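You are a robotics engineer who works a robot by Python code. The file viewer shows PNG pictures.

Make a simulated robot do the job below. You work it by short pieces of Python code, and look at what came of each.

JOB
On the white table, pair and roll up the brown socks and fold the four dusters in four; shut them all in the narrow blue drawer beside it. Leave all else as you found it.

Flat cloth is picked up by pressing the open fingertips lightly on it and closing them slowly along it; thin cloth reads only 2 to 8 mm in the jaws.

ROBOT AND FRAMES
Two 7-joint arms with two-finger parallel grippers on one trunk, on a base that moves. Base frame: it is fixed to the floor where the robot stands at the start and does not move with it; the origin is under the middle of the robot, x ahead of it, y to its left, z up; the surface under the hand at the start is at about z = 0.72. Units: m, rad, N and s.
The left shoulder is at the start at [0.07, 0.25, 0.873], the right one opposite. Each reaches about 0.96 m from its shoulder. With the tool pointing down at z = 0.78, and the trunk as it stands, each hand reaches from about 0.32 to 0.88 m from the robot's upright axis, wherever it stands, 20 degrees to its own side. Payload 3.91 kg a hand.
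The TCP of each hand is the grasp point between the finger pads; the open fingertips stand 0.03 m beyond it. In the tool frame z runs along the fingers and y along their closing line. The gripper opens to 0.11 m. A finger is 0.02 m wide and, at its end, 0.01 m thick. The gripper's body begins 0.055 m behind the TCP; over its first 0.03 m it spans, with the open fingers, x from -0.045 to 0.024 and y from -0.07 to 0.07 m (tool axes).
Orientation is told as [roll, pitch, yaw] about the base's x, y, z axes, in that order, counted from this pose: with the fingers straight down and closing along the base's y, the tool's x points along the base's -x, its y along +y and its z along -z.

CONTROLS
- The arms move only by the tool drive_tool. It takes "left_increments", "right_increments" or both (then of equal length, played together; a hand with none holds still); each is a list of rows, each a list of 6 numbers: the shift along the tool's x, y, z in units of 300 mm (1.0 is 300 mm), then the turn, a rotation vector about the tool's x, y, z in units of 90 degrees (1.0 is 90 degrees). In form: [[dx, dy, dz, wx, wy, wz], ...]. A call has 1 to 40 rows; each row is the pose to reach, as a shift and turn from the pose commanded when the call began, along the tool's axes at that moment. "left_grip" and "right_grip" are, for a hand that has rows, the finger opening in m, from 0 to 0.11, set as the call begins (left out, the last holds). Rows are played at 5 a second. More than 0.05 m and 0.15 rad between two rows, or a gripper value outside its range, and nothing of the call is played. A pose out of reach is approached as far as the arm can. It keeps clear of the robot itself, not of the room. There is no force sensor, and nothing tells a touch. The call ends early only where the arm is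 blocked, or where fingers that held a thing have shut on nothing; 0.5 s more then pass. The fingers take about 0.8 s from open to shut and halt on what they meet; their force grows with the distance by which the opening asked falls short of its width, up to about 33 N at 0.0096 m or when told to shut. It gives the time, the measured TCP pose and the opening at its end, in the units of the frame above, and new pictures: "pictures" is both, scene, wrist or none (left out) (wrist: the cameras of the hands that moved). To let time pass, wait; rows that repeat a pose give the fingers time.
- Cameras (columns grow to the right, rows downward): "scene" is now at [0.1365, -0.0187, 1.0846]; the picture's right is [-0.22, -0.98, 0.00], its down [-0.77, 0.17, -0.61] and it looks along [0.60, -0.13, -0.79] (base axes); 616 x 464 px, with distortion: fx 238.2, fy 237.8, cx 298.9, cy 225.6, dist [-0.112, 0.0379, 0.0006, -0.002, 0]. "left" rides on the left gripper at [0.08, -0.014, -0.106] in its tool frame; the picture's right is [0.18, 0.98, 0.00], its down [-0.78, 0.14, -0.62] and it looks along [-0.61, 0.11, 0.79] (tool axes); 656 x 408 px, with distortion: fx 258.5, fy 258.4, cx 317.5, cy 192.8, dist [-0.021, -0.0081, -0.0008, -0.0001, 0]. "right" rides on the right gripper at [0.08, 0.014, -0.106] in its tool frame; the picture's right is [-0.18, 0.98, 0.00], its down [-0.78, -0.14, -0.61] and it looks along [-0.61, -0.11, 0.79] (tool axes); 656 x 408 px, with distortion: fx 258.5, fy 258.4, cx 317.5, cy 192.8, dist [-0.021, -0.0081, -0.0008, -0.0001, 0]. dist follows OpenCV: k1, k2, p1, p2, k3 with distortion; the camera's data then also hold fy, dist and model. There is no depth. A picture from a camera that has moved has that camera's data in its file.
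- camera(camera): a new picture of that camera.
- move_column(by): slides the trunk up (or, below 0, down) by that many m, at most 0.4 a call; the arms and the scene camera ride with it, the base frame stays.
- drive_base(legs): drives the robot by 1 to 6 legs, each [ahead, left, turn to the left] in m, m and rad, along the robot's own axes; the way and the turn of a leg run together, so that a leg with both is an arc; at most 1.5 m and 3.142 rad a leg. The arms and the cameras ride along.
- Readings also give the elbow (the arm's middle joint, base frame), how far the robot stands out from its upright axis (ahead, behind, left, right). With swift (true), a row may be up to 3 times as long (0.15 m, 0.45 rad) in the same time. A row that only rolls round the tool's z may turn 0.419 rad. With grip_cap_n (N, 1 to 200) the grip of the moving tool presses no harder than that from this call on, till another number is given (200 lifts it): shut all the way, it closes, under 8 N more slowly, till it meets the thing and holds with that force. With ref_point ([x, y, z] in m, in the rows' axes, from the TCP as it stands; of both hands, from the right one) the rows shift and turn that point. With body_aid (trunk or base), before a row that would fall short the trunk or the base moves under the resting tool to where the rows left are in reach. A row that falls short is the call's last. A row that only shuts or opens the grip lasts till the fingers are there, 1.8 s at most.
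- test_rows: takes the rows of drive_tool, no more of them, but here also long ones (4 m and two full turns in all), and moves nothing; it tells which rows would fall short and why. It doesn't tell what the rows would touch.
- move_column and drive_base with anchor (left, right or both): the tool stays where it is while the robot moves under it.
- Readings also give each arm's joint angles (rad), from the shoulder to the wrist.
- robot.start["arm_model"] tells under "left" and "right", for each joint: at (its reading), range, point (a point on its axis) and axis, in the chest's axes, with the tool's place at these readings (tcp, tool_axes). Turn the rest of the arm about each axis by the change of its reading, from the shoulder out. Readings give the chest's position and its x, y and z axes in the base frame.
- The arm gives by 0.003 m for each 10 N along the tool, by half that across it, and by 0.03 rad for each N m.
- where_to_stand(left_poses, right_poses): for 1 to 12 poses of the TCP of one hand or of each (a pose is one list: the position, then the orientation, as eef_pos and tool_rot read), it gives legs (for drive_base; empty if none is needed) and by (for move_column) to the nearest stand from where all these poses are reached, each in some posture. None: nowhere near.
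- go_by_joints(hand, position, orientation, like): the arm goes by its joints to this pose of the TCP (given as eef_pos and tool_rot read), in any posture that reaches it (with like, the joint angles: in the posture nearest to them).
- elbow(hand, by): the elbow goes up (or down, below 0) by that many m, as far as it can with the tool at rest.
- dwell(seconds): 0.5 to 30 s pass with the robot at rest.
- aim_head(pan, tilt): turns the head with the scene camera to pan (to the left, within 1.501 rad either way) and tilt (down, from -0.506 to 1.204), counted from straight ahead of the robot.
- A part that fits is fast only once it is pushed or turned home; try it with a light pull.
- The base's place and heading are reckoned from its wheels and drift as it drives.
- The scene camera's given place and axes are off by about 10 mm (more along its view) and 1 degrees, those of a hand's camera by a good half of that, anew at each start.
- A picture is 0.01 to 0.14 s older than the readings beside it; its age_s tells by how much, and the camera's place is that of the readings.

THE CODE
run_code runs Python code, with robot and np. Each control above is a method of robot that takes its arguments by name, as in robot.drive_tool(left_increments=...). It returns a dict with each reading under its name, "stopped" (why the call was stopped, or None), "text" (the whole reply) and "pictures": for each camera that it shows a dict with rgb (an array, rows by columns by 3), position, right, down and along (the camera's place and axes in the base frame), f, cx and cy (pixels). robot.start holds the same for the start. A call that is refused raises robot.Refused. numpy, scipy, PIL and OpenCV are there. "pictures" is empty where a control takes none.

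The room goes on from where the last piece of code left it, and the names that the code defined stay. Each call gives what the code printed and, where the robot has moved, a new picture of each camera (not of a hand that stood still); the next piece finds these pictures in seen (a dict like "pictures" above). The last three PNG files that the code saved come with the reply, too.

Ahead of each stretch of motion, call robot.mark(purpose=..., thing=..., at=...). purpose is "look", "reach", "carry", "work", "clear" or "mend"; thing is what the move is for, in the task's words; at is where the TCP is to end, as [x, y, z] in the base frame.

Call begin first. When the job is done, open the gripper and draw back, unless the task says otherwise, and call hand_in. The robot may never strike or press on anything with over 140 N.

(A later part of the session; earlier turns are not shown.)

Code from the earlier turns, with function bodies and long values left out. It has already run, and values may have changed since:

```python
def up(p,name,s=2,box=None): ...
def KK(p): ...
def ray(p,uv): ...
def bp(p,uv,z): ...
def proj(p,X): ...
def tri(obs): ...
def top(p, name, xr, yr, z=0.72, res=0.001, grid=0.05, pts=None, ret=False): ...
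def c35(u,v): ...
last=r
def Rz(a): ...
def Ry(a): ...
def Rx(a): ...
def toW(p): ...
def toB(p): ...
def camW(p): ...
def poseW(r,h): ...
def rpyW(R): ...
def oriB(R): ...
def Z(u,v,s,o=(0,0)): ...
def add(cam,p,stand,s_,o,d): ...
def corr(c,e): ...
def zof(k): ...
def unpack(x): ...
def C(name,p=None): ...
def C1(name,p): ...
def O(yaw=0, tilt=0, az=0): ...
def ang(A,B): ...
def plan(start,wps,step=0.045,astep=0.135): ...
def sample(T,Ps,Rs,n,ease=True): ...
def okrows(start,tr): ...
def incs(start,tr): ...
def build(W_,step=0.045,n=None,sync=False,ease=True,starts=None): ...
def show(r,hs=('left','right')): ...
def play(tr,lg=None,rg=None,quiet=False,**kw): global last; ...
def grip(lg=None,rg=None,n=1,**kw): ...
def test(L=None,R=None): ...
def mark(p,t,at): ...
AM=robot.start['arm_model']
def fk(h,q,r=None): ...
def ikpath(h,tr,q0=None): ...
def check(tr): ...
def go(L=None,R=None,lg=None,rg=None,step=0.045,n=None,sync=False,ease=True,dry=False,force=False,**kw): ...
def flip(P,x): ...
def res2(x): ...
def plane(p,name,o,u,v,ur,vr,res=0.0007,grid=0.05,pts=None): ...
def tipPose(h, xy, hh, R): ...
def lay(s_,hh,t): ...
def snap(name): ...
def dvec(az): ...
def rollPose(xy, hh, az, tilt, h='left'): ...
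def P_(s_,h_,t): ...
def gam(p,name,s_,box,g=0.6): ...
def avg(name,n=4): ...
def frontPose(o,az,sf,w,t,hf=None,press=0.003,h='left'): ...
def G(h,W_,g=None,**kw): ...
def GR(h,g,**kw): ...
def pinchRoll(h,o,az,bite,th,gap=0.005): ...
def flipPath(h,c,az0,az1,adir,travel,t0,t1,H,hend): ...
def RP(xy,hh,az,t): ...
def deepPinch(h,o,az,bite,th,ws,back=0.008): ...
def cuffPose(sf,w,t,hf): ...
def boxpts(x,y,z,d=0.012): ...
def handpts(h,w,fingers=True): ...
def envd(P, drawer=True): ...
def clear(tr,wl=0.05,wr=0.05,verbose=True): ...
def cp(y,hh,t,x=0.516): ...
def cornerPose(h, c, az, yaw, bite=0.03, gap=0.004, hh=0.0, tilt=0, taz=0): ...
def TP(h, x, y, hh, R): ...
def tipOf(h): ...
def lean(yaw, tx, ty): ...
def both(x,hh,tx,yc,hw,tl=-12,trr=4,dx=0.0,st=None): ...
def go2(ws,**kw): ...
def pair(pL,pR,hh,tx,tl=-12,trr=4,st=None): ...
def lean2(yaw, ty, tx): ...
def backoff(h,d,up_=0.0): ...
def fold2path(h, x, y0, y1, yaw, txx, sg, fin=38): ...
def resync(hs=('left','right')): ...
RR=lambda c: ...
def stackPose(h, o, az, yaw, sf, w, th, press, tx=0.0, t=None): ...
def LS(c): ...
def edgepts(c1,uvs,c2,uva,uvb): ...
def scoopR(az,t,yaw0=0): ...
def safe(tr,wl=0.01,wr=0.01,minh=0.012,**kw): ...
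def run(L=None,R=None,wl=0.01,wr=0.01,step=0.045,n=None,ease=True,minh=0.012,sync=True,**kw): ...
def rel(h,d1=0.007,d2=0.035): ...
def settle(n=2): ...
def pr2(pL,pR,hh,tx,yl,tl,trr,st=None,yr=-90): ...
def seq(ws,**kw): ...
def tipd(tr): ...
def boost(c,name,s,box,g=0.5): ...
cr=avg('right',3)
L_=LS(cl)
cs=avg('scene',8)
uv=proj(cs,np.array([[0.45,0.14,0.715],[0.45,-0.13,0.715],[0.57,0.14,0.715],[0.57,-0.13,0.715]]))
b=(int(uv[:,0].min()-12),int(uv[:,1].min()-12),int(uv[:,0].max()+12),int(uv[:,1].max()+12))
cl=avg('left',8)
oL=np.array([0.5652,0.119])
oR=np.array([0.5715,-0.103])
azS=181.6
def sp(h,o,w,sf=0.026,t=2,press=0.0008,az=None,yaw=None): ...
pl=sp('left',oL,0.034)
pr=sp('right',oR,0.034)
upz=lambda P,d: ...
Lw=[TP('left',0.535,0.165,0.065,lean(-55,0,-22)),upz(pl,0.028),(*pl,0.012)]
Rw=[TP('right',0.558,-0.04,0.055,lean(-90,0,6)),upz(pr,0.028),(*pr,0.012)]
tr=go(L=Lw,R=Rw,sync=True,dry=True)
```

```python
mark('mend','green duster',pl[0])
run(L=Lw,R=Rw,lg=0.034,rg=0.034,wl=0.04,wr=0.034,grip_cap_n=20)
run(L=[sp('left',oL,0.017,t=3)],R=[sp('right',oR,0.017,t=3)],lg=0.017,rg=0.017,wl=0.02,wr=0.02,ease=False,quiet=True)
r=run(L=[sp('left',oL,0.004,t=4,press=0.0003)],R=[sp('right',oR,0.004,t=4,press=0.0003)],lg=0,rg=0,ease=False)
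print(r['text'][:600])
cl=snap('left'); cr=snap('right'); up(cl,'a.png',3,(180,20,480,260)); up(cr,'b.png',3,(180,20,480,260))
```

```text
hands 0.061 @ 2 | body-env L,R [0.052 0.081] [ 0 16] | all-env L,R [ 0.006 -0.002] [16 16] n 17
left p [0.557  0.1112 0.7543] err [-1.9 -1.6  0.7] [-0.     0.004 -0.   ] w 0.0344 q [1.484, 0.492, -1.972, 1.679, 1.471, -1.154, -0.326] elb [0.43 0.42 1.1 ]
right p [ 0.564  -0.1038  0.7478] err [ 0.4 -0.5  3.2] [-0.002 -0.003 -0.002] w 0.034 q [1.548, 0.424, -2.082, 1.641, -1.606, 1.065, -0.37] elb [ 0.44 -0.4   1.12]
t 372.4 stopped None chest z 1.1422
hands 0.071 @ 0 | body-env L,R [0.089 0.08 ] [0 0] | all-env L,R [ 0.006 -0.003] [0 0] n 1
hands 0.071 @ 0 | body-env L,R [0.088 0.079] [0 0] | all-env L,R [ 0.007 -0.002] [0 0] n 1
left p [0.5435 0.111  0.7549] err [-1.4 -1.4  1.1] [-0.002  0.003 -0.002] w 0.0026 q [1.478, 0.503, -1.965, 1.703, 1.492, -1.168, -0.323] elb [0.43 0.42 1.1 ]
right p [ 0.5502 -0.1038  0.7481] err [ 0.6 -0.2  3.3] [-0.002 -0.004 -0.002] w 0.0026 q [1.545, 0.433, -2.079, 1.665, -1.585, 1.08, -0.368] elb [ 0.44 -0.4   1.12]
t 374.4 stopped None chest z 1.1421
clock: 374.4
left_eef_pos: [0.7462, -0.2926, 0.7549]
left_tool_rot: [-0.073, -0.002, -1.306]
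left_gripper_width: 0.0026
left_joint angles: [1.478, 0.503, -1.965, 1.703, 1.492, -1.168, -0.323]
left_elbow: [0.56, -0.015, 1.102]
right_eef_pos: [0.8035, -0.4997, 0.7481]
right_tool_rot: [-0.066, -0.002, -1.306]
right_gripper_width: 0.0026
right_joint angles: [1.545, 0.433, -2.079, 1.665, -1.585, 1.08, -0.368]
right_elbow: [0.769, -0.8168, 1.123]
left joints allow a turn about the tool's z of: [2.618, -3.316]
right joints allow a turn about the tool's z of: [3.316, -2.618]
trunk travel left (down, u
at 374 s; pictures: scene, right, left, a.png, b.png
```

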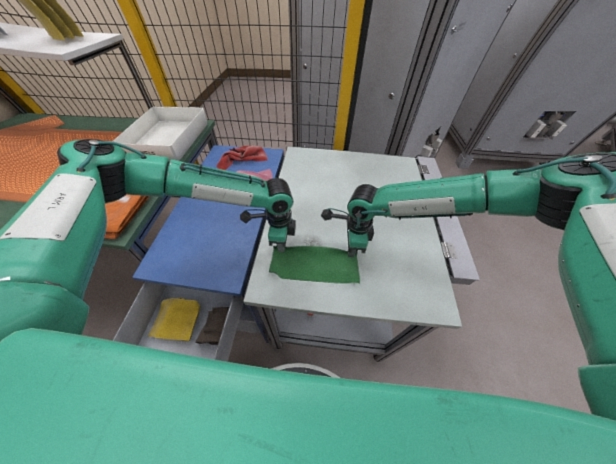

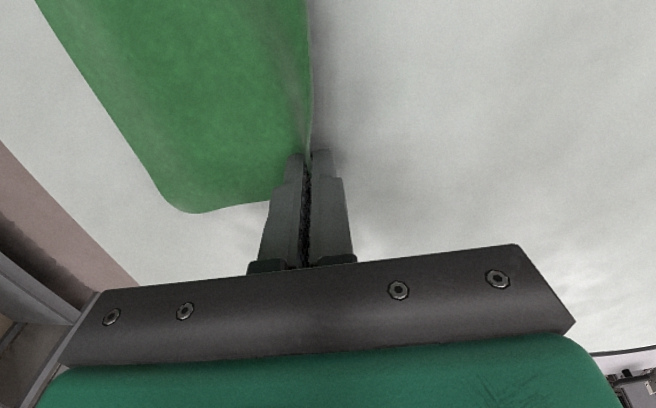

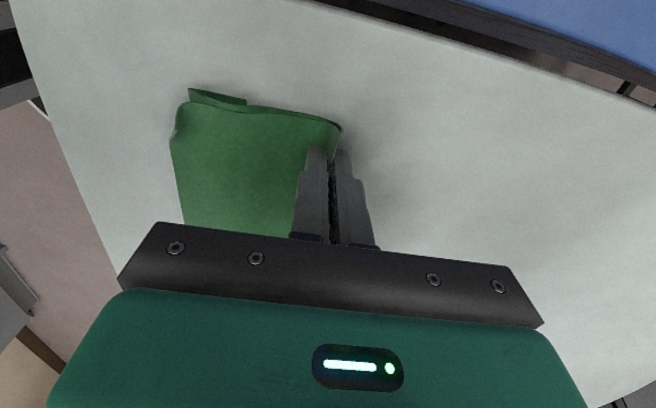

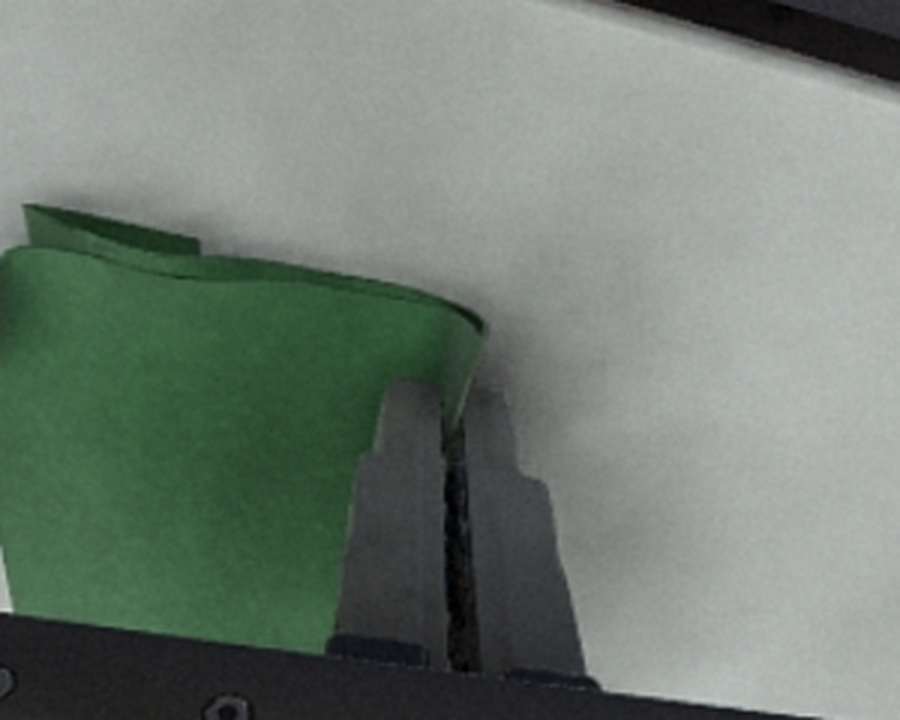

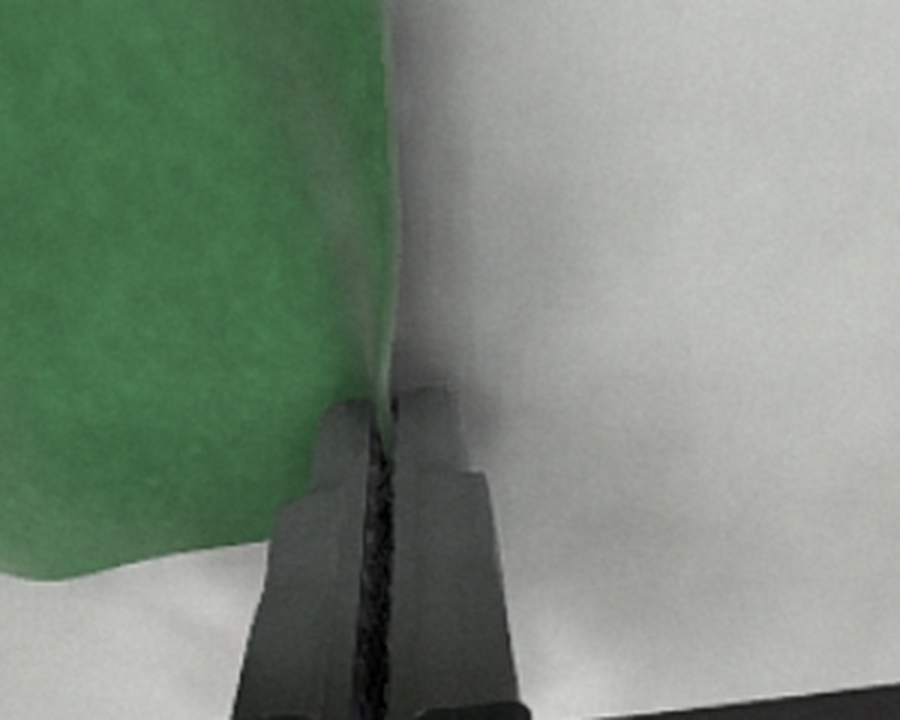

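```python
print(tipOf('left'),tipOf('right'))
def pp(x,h,tx=0,st=None,yl=0.119,yr=-0.104,dx=0.0):
    return pr2((x-dx,yl),(x+dx,yr),h,tx,-90,0,0,st)
mark('mend','green duster',TP('left',0.48,0.119,0.14,lean(-90,0,0))[0])
seq([pp(0.535,0.04,dx=0.003),pp(0.515,0.095,dx=0.001),pp(0.48,0.14)])
robot.dwell(seconds=0.6)
cl=avg('left',2); cr=avg('right',2); cs=avg('scene',4)
up(cl,'a.png',3,(180,60,480,300)); up(cr,'b.png',3,(180,20,480,260)); up(cs,'c.png',6,(240,170,400,300))
```

```text
[0.5412 0.1183 0.0004] [ 0.5475 -0.1037  0.0004]
hands 0.072 @ 0 | body-env L,R [0.104 0.095] [0 0] | all-env L,R [0.022 0.013] [0 0] n 5
left p [0.4797 0.112  0.8938] err [-1.9 -1.   0.3] [ 0.003 -0.    -0.002] w 0.0026 q [1.721, 0.611, -1.899, 2.065, 1.56, -1.304, -0.136] elb [0.41 0.46 1.18]
right p [ 0.479  -0.1036  0.8862] err [-1.   0.4  1.7] [ 0.004 -0.004 -0.   ] w 0.0026 q [1.801, 0.546, -2.014, 2.054, -1.546, 1.192, -0.112] elb [ 0.42 -0.44  1.21]
t 376.5 stopped None chest z 1.1407
at 380 s; pictures: scene, right, left, a.png, b.png, c.png
```

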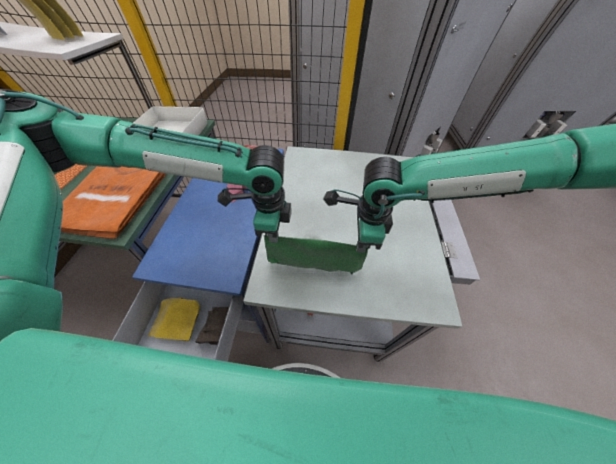

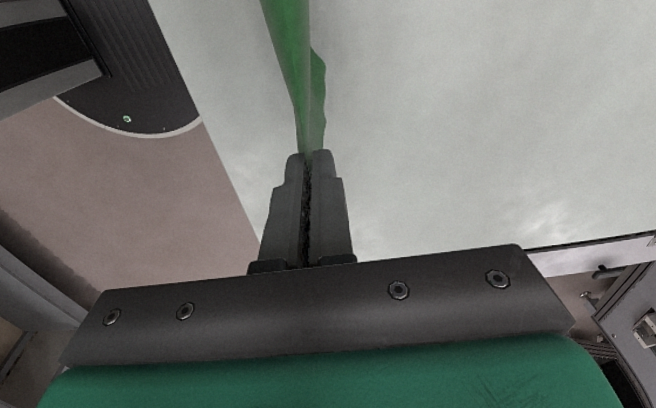

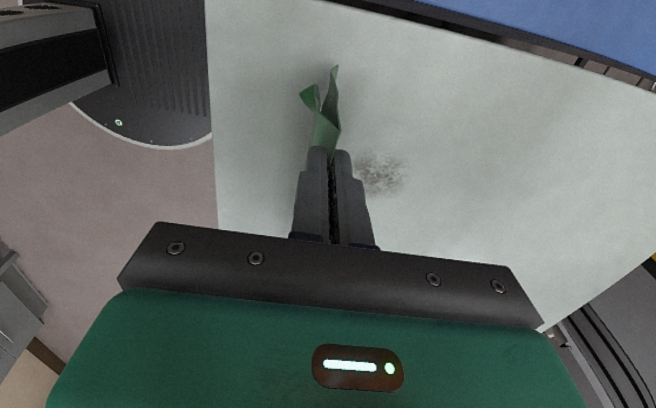

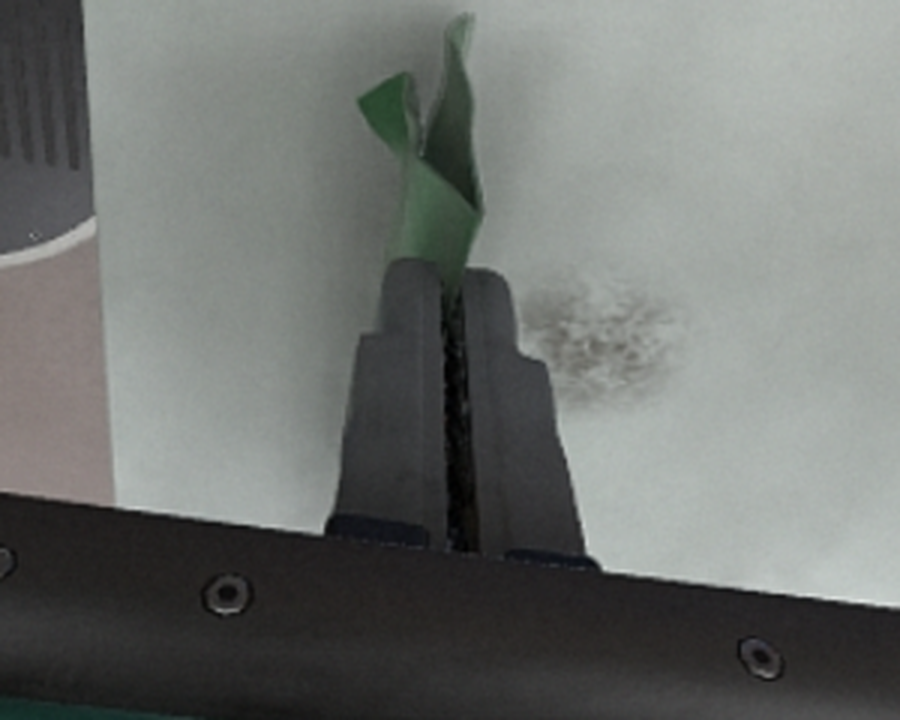

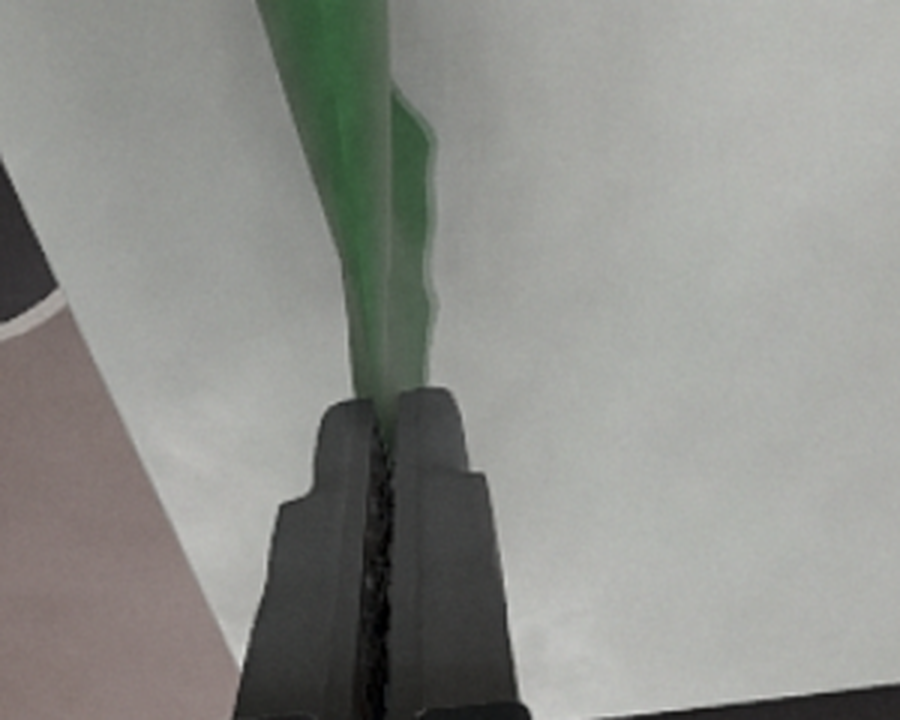

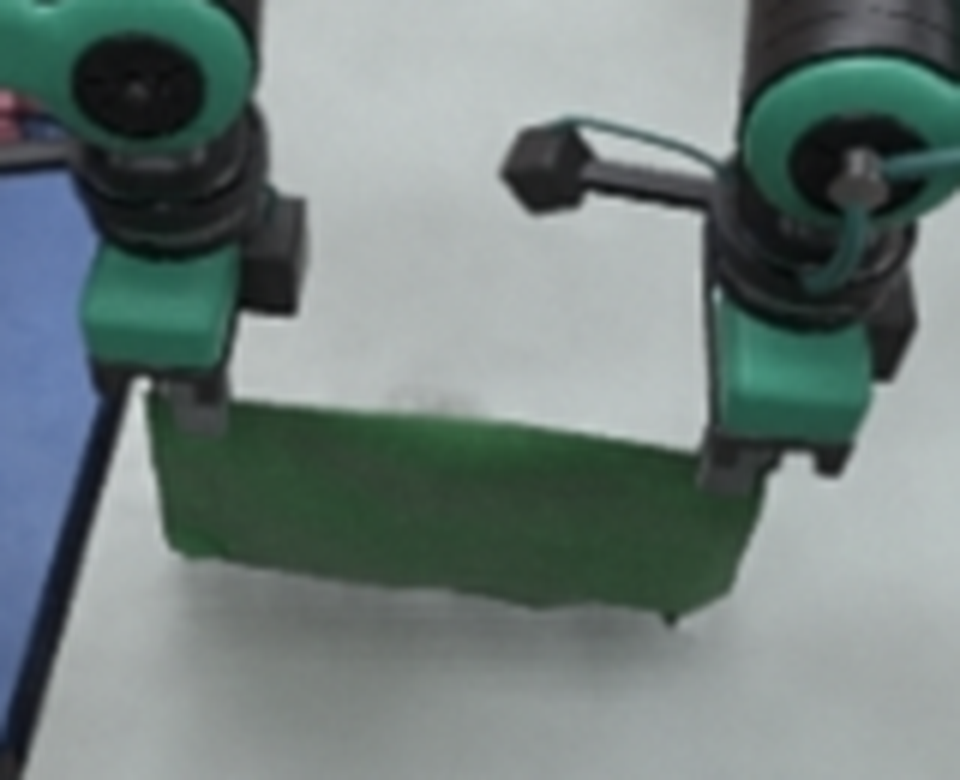

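```python
for uv in [(180,555),(350,580),(540,607),(670,625),(725,595)]:
    d=ray(cs,Z(*uv,6,(240,170)))[0]; o=np.array(cs['position']); X=o+d*(0.478-o[0])/d[0]; print(np.round(X-[0,0,0.7145],3))
print(tri([(LS(cl),Z(465,15,3,(180,60))),(cs,Z(168,548,6,(240,170)))]))
ws=[pp(0.487,0.113),pp(0.517,0.098,-5),pp(0.552,0.073,-12),pp(0.585,0.042,-20),pp(0.607,0.013,-26)]
tr=go2(ws,dry=True); clear(tr,0.01,0.01); print(tipd(tr))
print(np.round(np.degrees(ikpath('left',tr['left'])[-1][0])),np.round(np.degrees(ikpath('right',tr['right'])[-1][0])))
```

```text
[0.478 0.139 0.025]
[0.478 0.054 0.018]
[ 0.478 -0.04   0.01 ]
[ 0.478 -0.105  0.005]
[ 0.478 -0.125  0.04 ]
(array([0.4839, 0.1479, 0.7327]), [array([0.7, 1.4]), array([-0.4,  0.3])])
6 every row is in reach
hands 0.072 @ 1 | body-env L,R [0.066 0.057] [5 5] | all-env L,R [0.013 0.004] [5 5] n 6
[0.223, 0.223, 0.223, 0.223, 0.223, 0.223]
[  81.   17. -109.   63.  111.  -86.  -48.] [  83.   15. -114.   61.  -65.   83.  -49.]
at 380 s; pictures: scene
```

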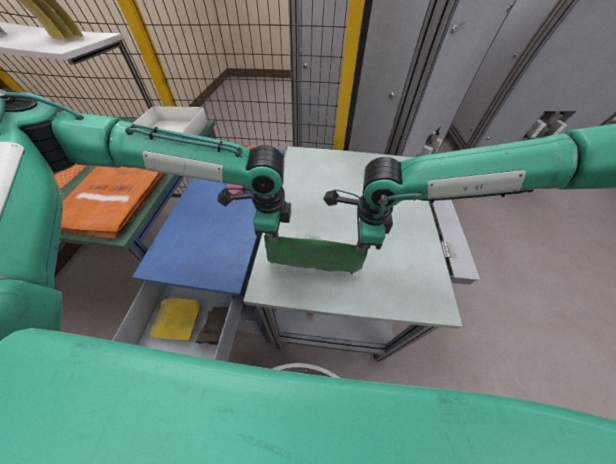

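```python
ws=[pp(0.49,0.119,0,0.03),pp(0.525,0.107,-6,0.03),pp(0.56,0.085,-13,0.03),pp(0.59,0.05,-21,0.03),pp(0.608,0.014,-27,0.03)]
mark('mend','green duster',ws[-1][0][0])
seq(ws)
cl=avg('left',2); cr=avg('right',2); cs=avg('scene',4)
up(cl,'a.png',3,(130,20,430,260)); up(cr,'b.png',3,(130,0,430,240)); top(cs,'c.png',(0.42,0.70),(-0.20,0.22),z=0.7145,res=0.0005)
```

```text
hands 0.072 @ 1 | body-env L,R [0.065 0.056] [7 7] | all-env L,R [0.014 0.005] [7 7] n 8
left p [0.6211 0.112  0.7645] err [-2.2 -1.   0.3] [ 0.003  0.004 -0.003] w 0.0026 q [1.401, 0.298, -1.862, 1.093, 1.915, -1.534, -0.829] elb [0.45 0.35 1.07]
right p [ 0.621  -0.1033  0.7574] err [-0.6  0.7  2.2] [ 0.002 -0.009 -0.   ] w 0.0026 q [1.442, 0.262, -1.965, 1.082, -1.143, 1.463, -0.838] elb [ 0.46 -0.34  1.09]
t 381.7 stopped None chest z 1.1438
at 382 s; pictures: scene, right, left, a.png, b.png, c.png
```

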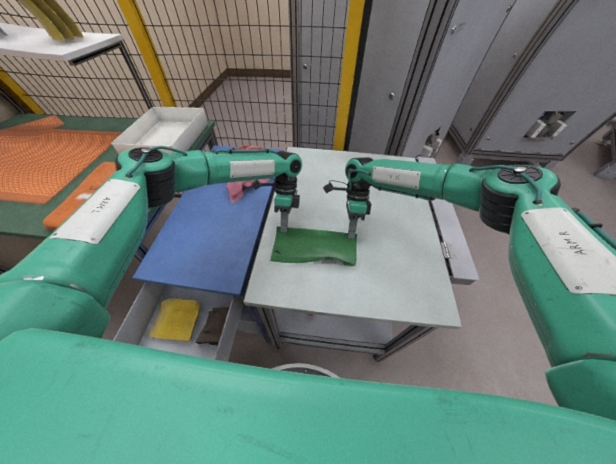

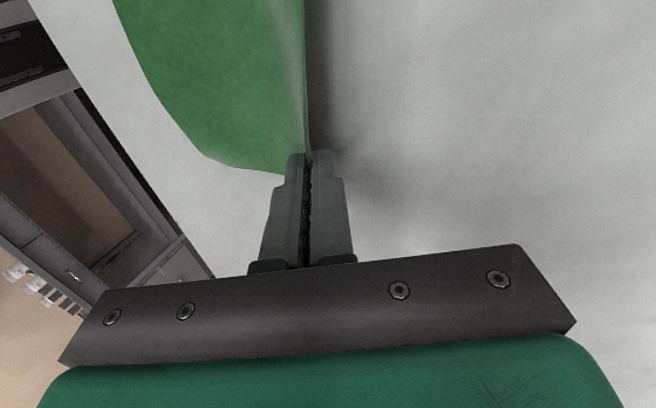

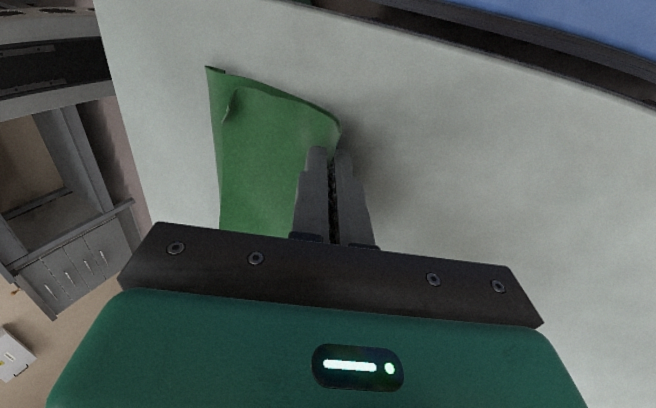

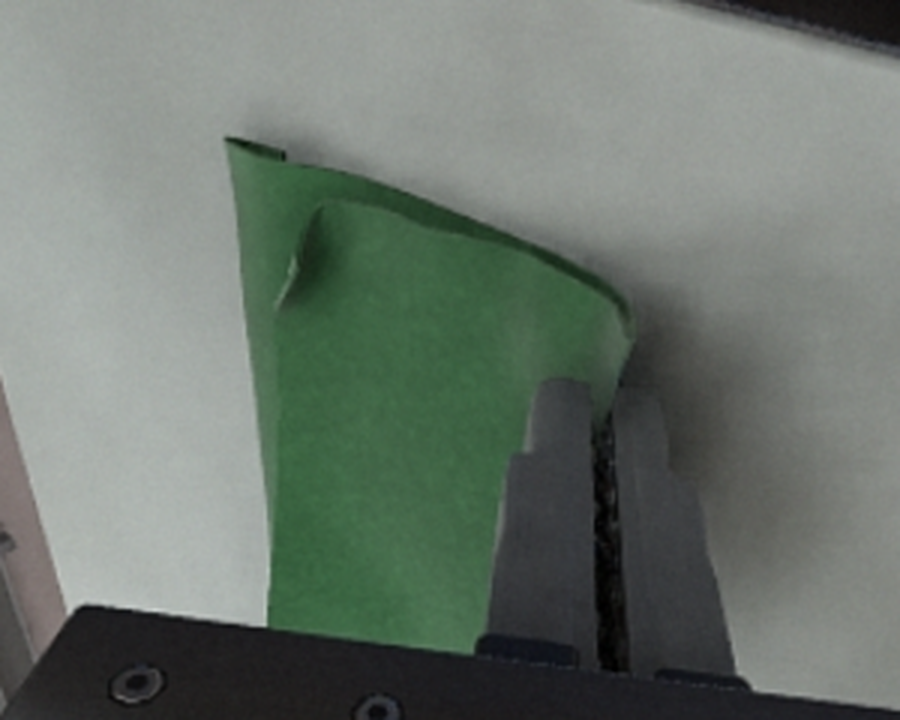

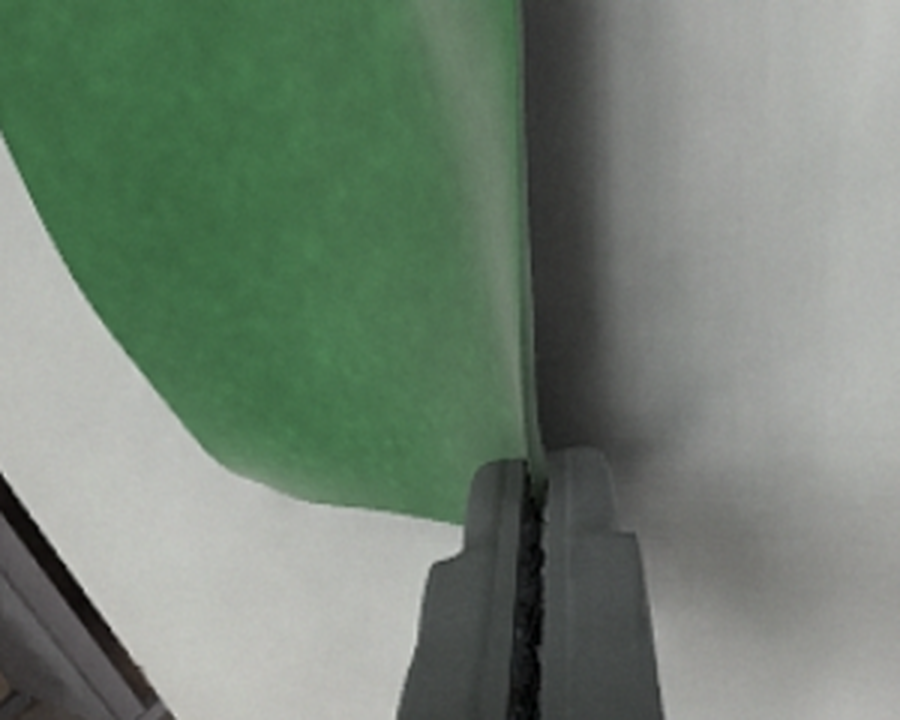

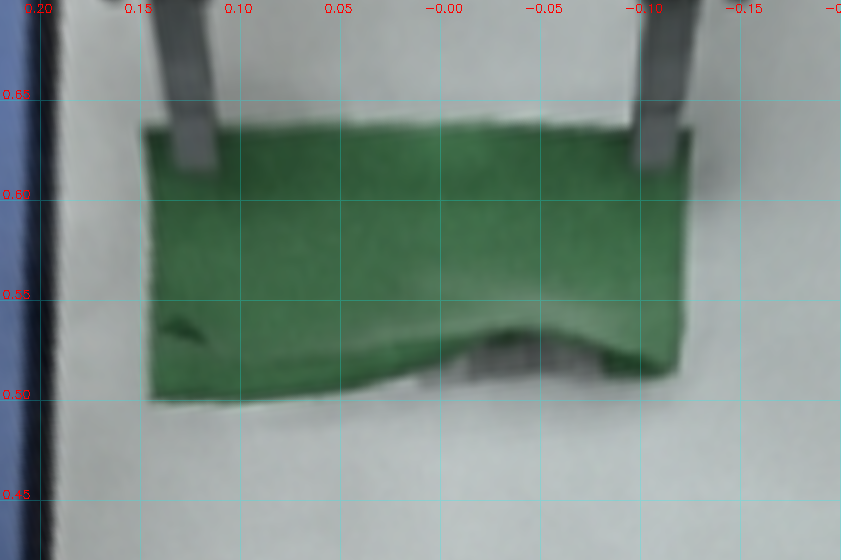

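```python
top(cs,'a.png',(0.25,0.70),(-0.30,0.30),z=0.7145,res=0.0007)
wsA=[pp(0.585,0.075,-20),pp(0.52,0.145,-14),pp(0.40,0.155,-12),pp(0.335,0.135,-12),pp(0.322,0.075,-14)]
wsB=[pp(0.36,0.055,-18,0.035),pp(0.44,0.04,-24,0.035),pp(0.53,0.014,-28,0.035)]
tr=go2(wsA+wsB,dry=True); clear(tr,0.01,0.01); print(tipd(tr))
for h in tr:
    q=np.degrees([a[0] for a in ikpath(h,tr[h])]); print(h,np.round(q.min(0)),np.round(q.max(0)))
print(last['text'][600:])
```

```text
18 every row is in reach
hands 0.072 @ 7 | body-env L,R [0.064 0.055] [17 17] | all-env L,R [0.014 0.005] [17 17] n 18
[0.223, 0.223, 0.223, 0.223, 0.223, 0.223, 0.223, 0.223, 0.223, 0.223, 0.223, 0.223, 0.223, 0.223, 0.223, 0.223, 0.223, 0.223]
left [  82.   19. -114.   66.   89.  -87.  -46.] [  97.   37. -105.  133.  110.  -71.    4.]
right [  84.   16. -122.   64.  -89.   63.  -47.] [ 103.   32. -112.  132.  -65.   83.    6.]
up): [-0.577, 0.363]
robot x, y, heading: [0.2444, -0.5292, 0.239]
stands out: [0.77, 0.29, 0.44, 0.42]
chest position: [0.2519, -0.5296, 1.1438]
chest axes: [[0.9714, 0.2374, -0.0051], [-0.2374, 0.9714, 0.0], [0.0049, 0.0012, 1.0]]
head pan, tilt: [0.119, 0.901]
at 382 s; pictures: scene, a.png
```

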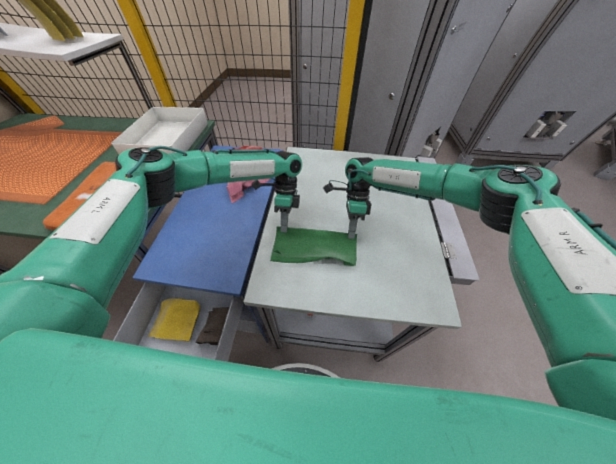

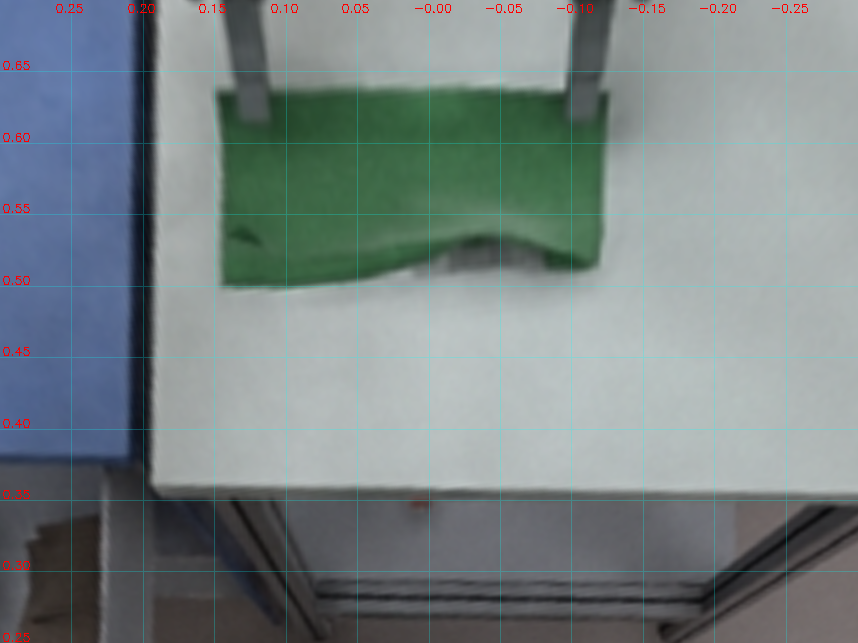

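```python
wsA=[pp(0.585,0.075,-20),pp(0.52,0.145,-14),pp(0.40,0.158,-12,0.035),pp(0.325,0.145,-12,0.025),pp(0.314,0.075,-14,0.025)]
wsB=[pp(0.36,0.055,-18,0.025),pp(0.46,0.036,-24,0.03),pp(0.565,0.013,-28,0.035)]
mark('mend','green duster',wsB[-1][0][0])
seq(wsA+wsB)
cl=avg('left',2); cr=avg('right',2); cs=avg('scene',4)
up(cl,'a.png',3,(130,20,430,260)); up(cr,'b.png',3,(80,0,380,240)); top(cs,'c.png',(0.38,0.66),(-0.20,0.22),z=0.7145,res=0.0005)
```

```text
hands 0.072 @ 7 | body-env L,R [0.063 0.054] [22 22] | all-env L,R [0.013 0.004] [22 22] n 23
left p [0.5785 0.1122 0.7634] err [-2.2 -0.8  0.4] [ 0.002 -0.002 -0.002] w 0.0026 q [1.428, 0.368, -1.902, 1.281, 1.93, -1.477, -0.73] elb [0.45 0.37 1.08]
right p [ 0.5787 -0.1029  0.7558] err [-0.4  1.1  1.8] [ 0.002 -0.006 -0.   ] w 0.0026 q [1.461, 0.325, -1.984, 1.26, -1.145, 1.415, -0.742] elb [ 0.45 -0.36  1.09]
t 387.0 stopped None chest z 1.141
at 387 s; pictures: scene, right, left, a.png, b.png, c.png
```

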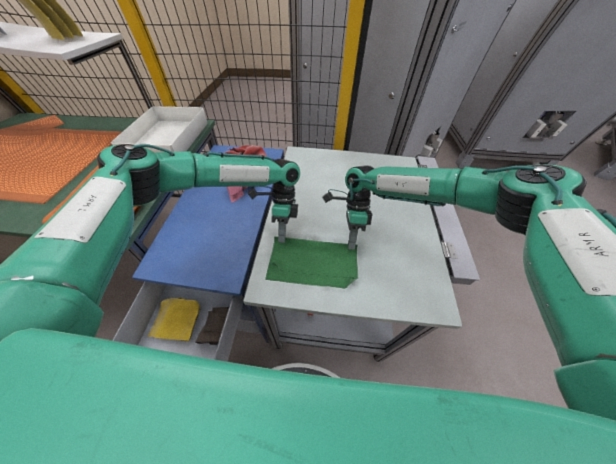

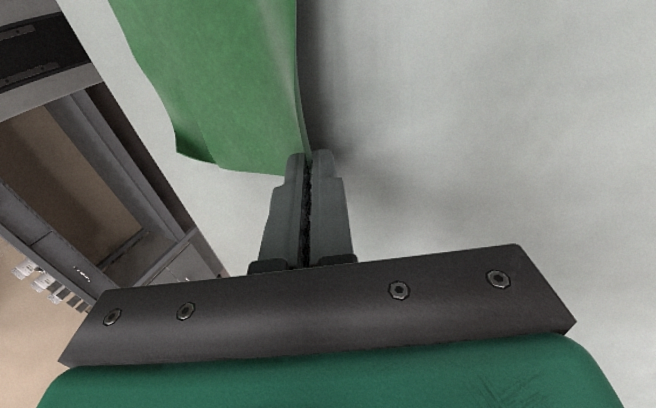

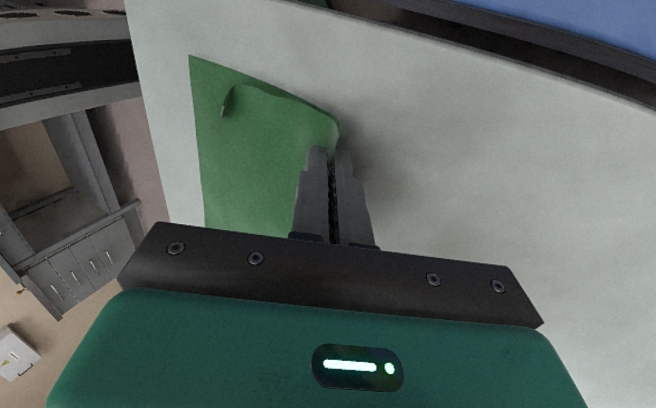

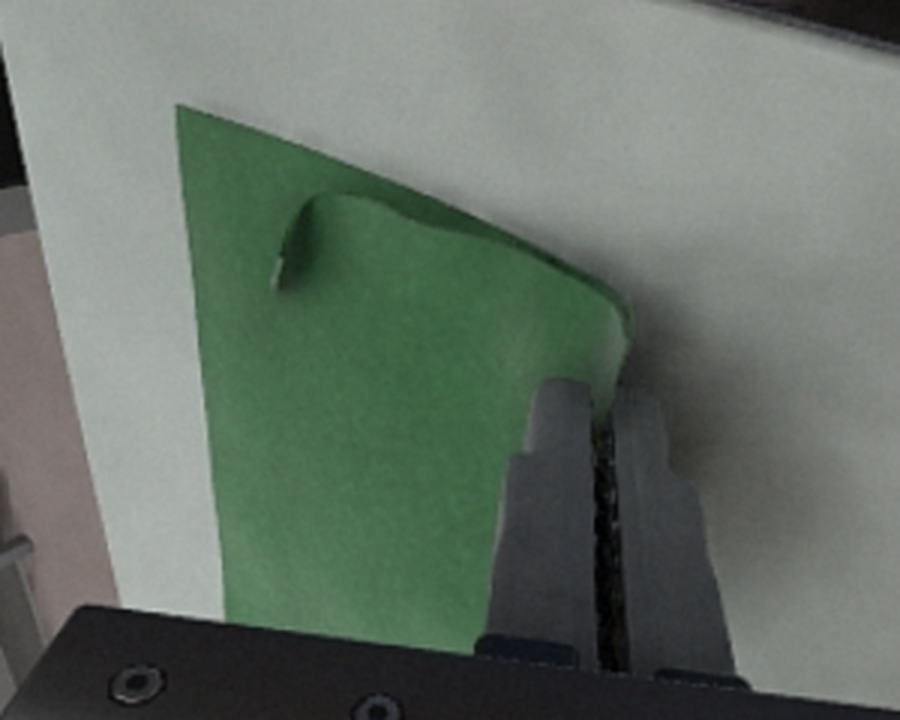

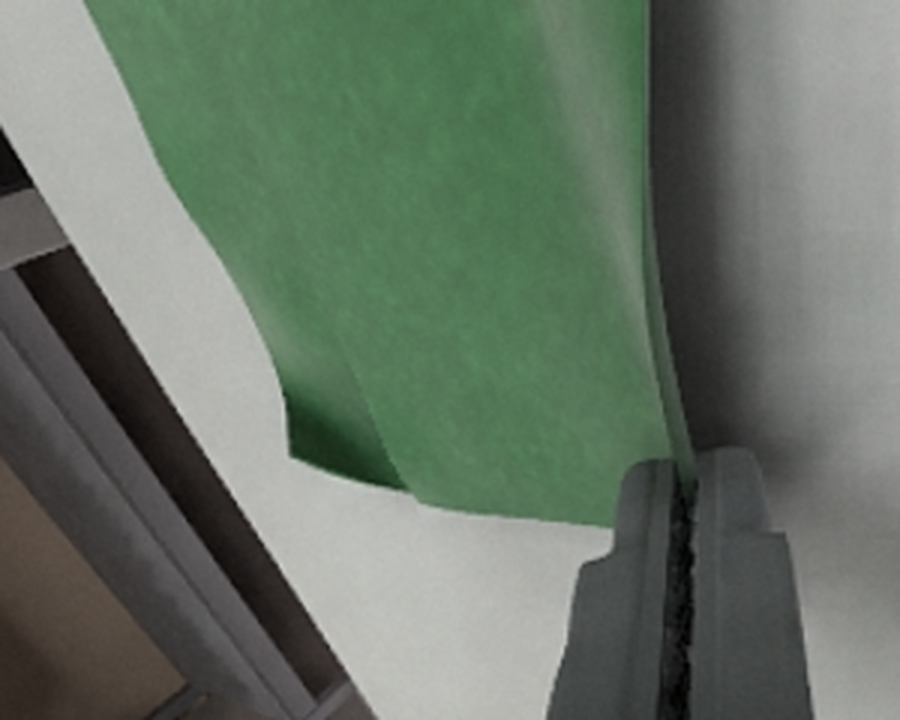

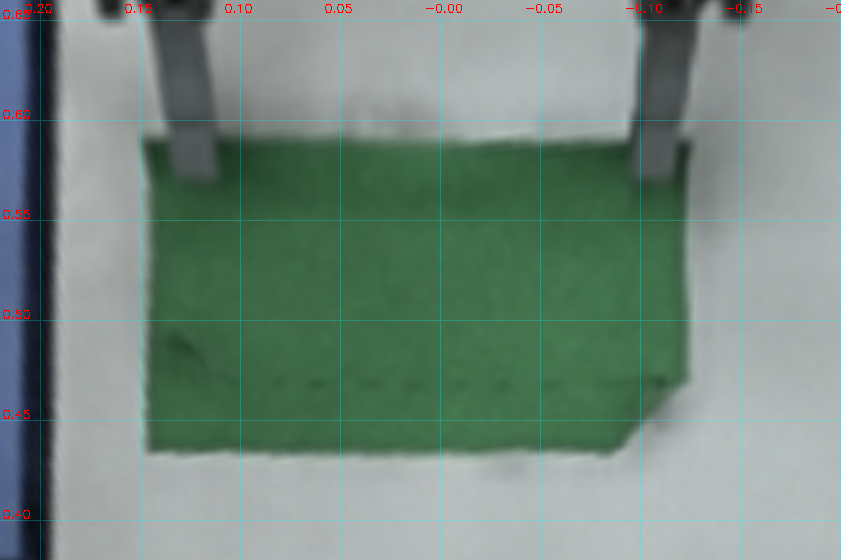

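```python
hov=pr2((0.497,0.105),(0.492,-0.092),0.022,0,-90,0,0,0.03)
mid=pr2((0.555,0.114),(0.553,-0.10),0.05,-16,-90,0,0,0.03)
mark('mend','green duster',hov[0][0])
grip(lg=0.016,rg=0.016,quiet=True)
run(L=rel('left',0.007,0.03)+[mid[0],hov[0]],R=rel('right',0.007,0.03)+[mid[1],hov[1]],wl=0.016,wr=0.016)
cl=avg('left',2); cr=avg('right',2); cs=avg('scene',4)
up(cl,'a.png',3,(200,20,500,260)); up(cr,'b.png',3,(180,0,480,240)); top(cs,'c.png',(0.38,0.66),(-0.20,0.22),z=0.7145,res=0.0005)
```

```text
hands 0.046 @ 8 | body-env L,R [0.064 0.055] [0 0] | all-env L,R [0.013 0.004] [0 0] n 9
left p [0.4967 0.0985 0.7766] err [-1.9 -0.5  1.1] [-0.004  0.002  0.002] w 0.0155 q [1.557, 0.51, -2.03, 1.906, 1.393, -1.133, -0.133] elb [0.43 0.43 1.13]
right p [ 0.4921 -0.0912  0.768 ] err [0.1 0.8 1.5] [ 0.002 -0.006  0.002] w 0.0155 q [1.632, 0.433, -2.15, 1.901, -1.717, 1.026, -0.079] elb [ 0.44 -0.4   1.15]
t 389.8 stopped None chest z 1.1409
at 390 s; pictures: scene, right, left, a.png, b.png, c.png
```

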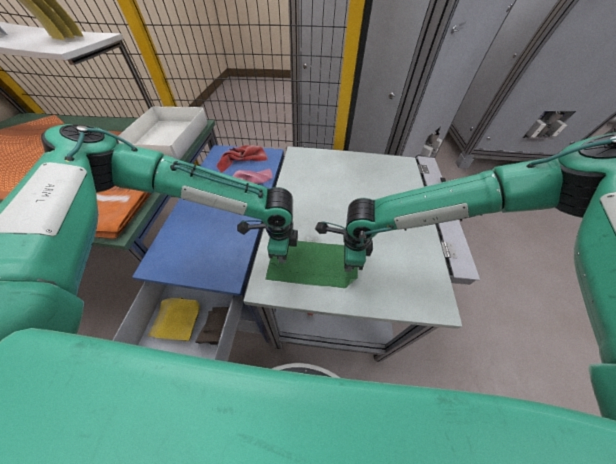

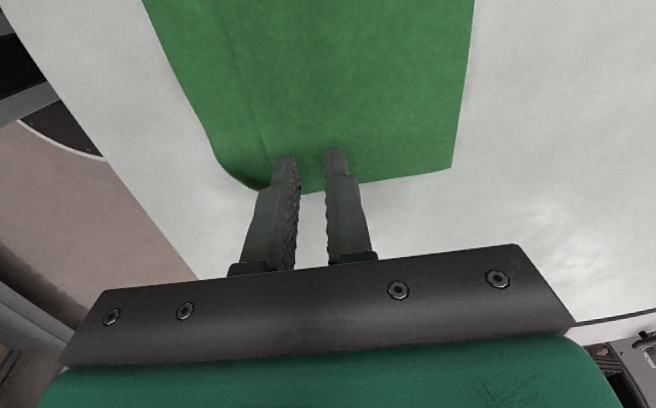

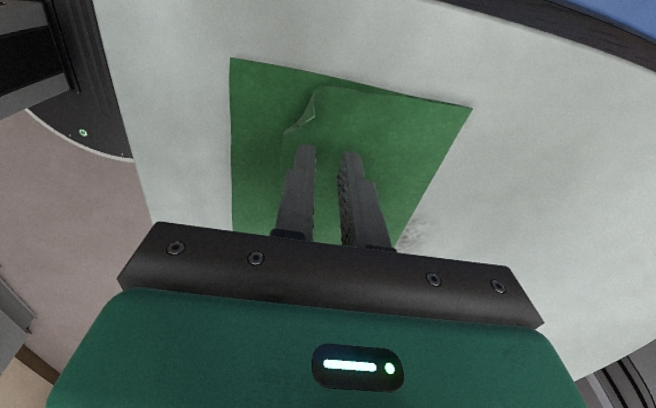

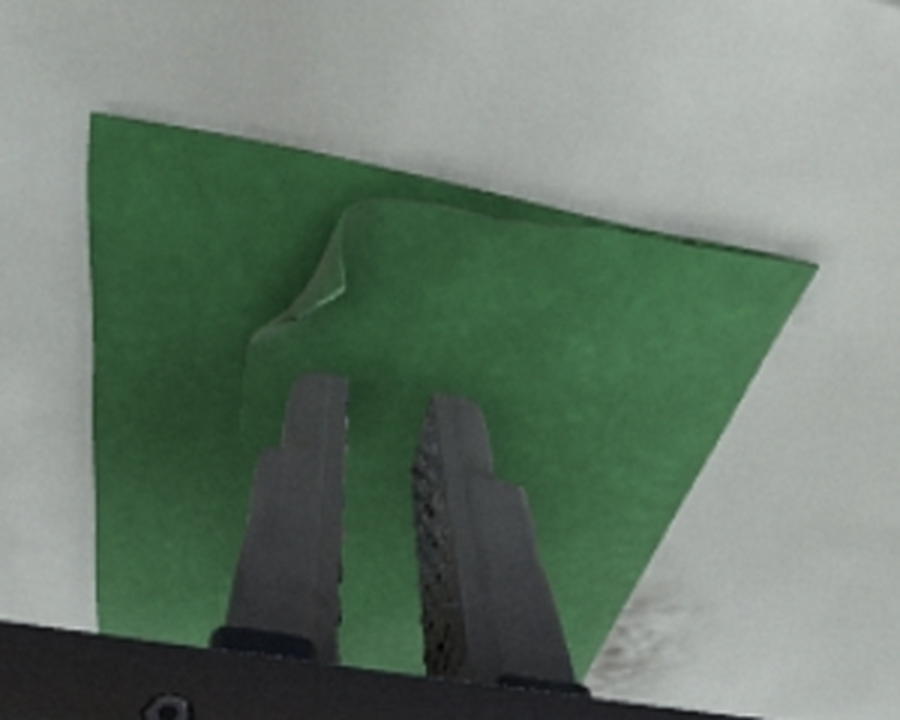

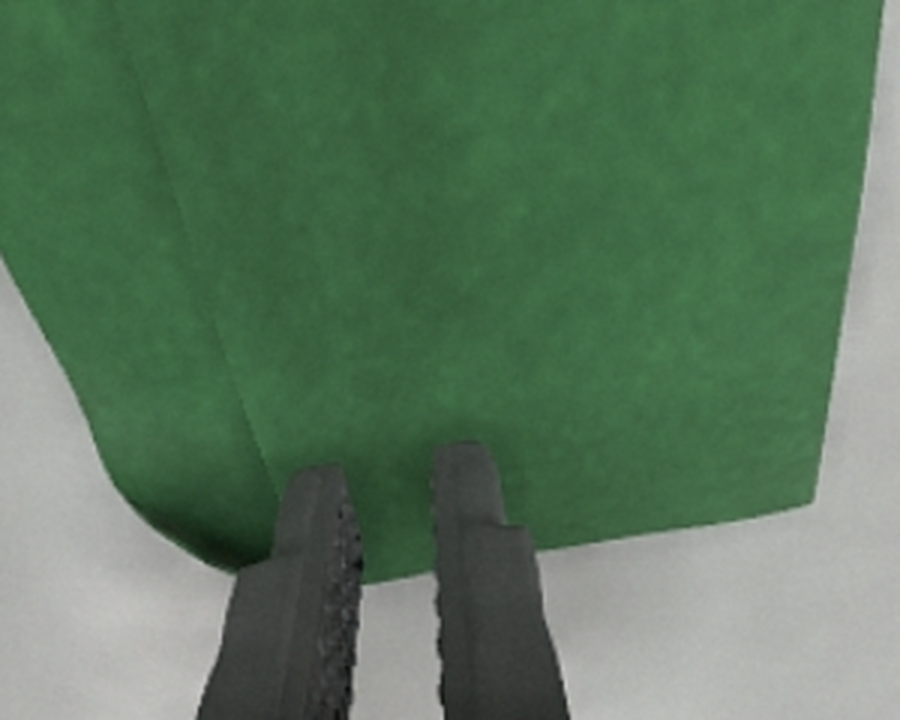

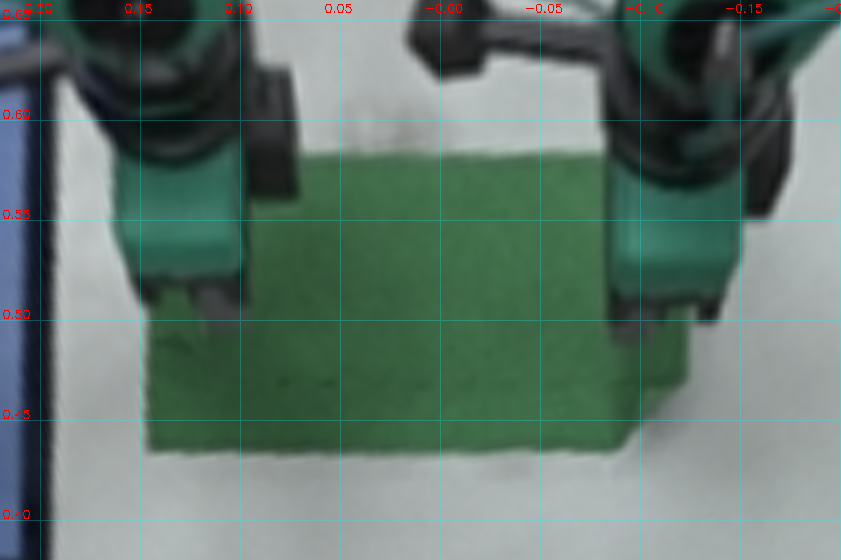

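```python
def sl(dx,h,st): return pr2((0.497+dx,0.105),(0.492+dx,-0.092),h,0,-90,0,0,st)
mark('mend','green duster',sl(-0.031,0.001,1)[0][0])
seq([sl(0,0.0008,0.012)],wl=0.016,wr=0.016)
seq([sl(-0.031,0.0008,0.012)],wl=0.016,wr=0.016)
seq([sl(-0.031,0.035,0.03)],wl=0.016,wr=0.016,quiet=True)
cl=avg('left',2); cr=avg('right',2); cs=avg('scene',4)
up(cl,'a.png',3,(230,20,530,260)); up(cr,'b.png',3,(210,0,510,240)); top(cs,'c.png',(0.38,0.66),(-0.20,0.22),z=0.7145,res=0.0005)
```

```text
hands 0.046 @ 1 | body-env L,R [0.093 0.084] [2 2] | all-env L,R [ 0.008 -0.001] [2 2] n 3
left p [0.4964 0.0978 0.7547] err [-2.2 -1.2  0.4] [ 0.005 -0.003  0.002] w 0.0155 q [1.517, 0.492, -2.047, 1.874, 1.351, -1.115, -0.12] elb [0.43 0.42 1.12]
right p [ 0.4919 -0.0909  0.7492] err [-0.1  1.1  3.9] [ 0.002 -0.004  0.002] w 0.0155 q [1.602, 0.417, -2.175, 1.871, -1.742, 0.998, -0.075] elb [ 0.44 -0.4   1.14]
t 390.8 stopped None chest z 1.1433
hands 0.046 @ 2 | body-env L,R [0.093 0.084] [0 0] | all-env L,R [ 0.008 -0.001] [0 0] n 4
left p [0.4652 0.0985 0.7547] err [-2.4 -0.5  0.4] [ 0.005 -0.003  0.002] w 0.0155 q [1.51, 0.508, -2.056, 1.963, 1.297, -1.127, -0.037] elb [0.43 0.43 1.11]
right p [ 0.4619 -0.0905  0.7492] err [0.9 1.5 3.9] [ 0.002 -0.004  0.002] w 0.0155 q [1.599, 0.426, -2.183, 1.955, -1.805, 1.007, 0.017] elb [ 0.44 -0.4   1.14]
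t 392.1 stopped None chest z 1.1432
hands 0.046 @ 0 | body-env L,R [0.105 0.096] [0 0] | all-env L,R [0.02  0.011] [0 0] n 3
at 393 s; pictures: scene, right, left, a.png, b.png, c.png
```

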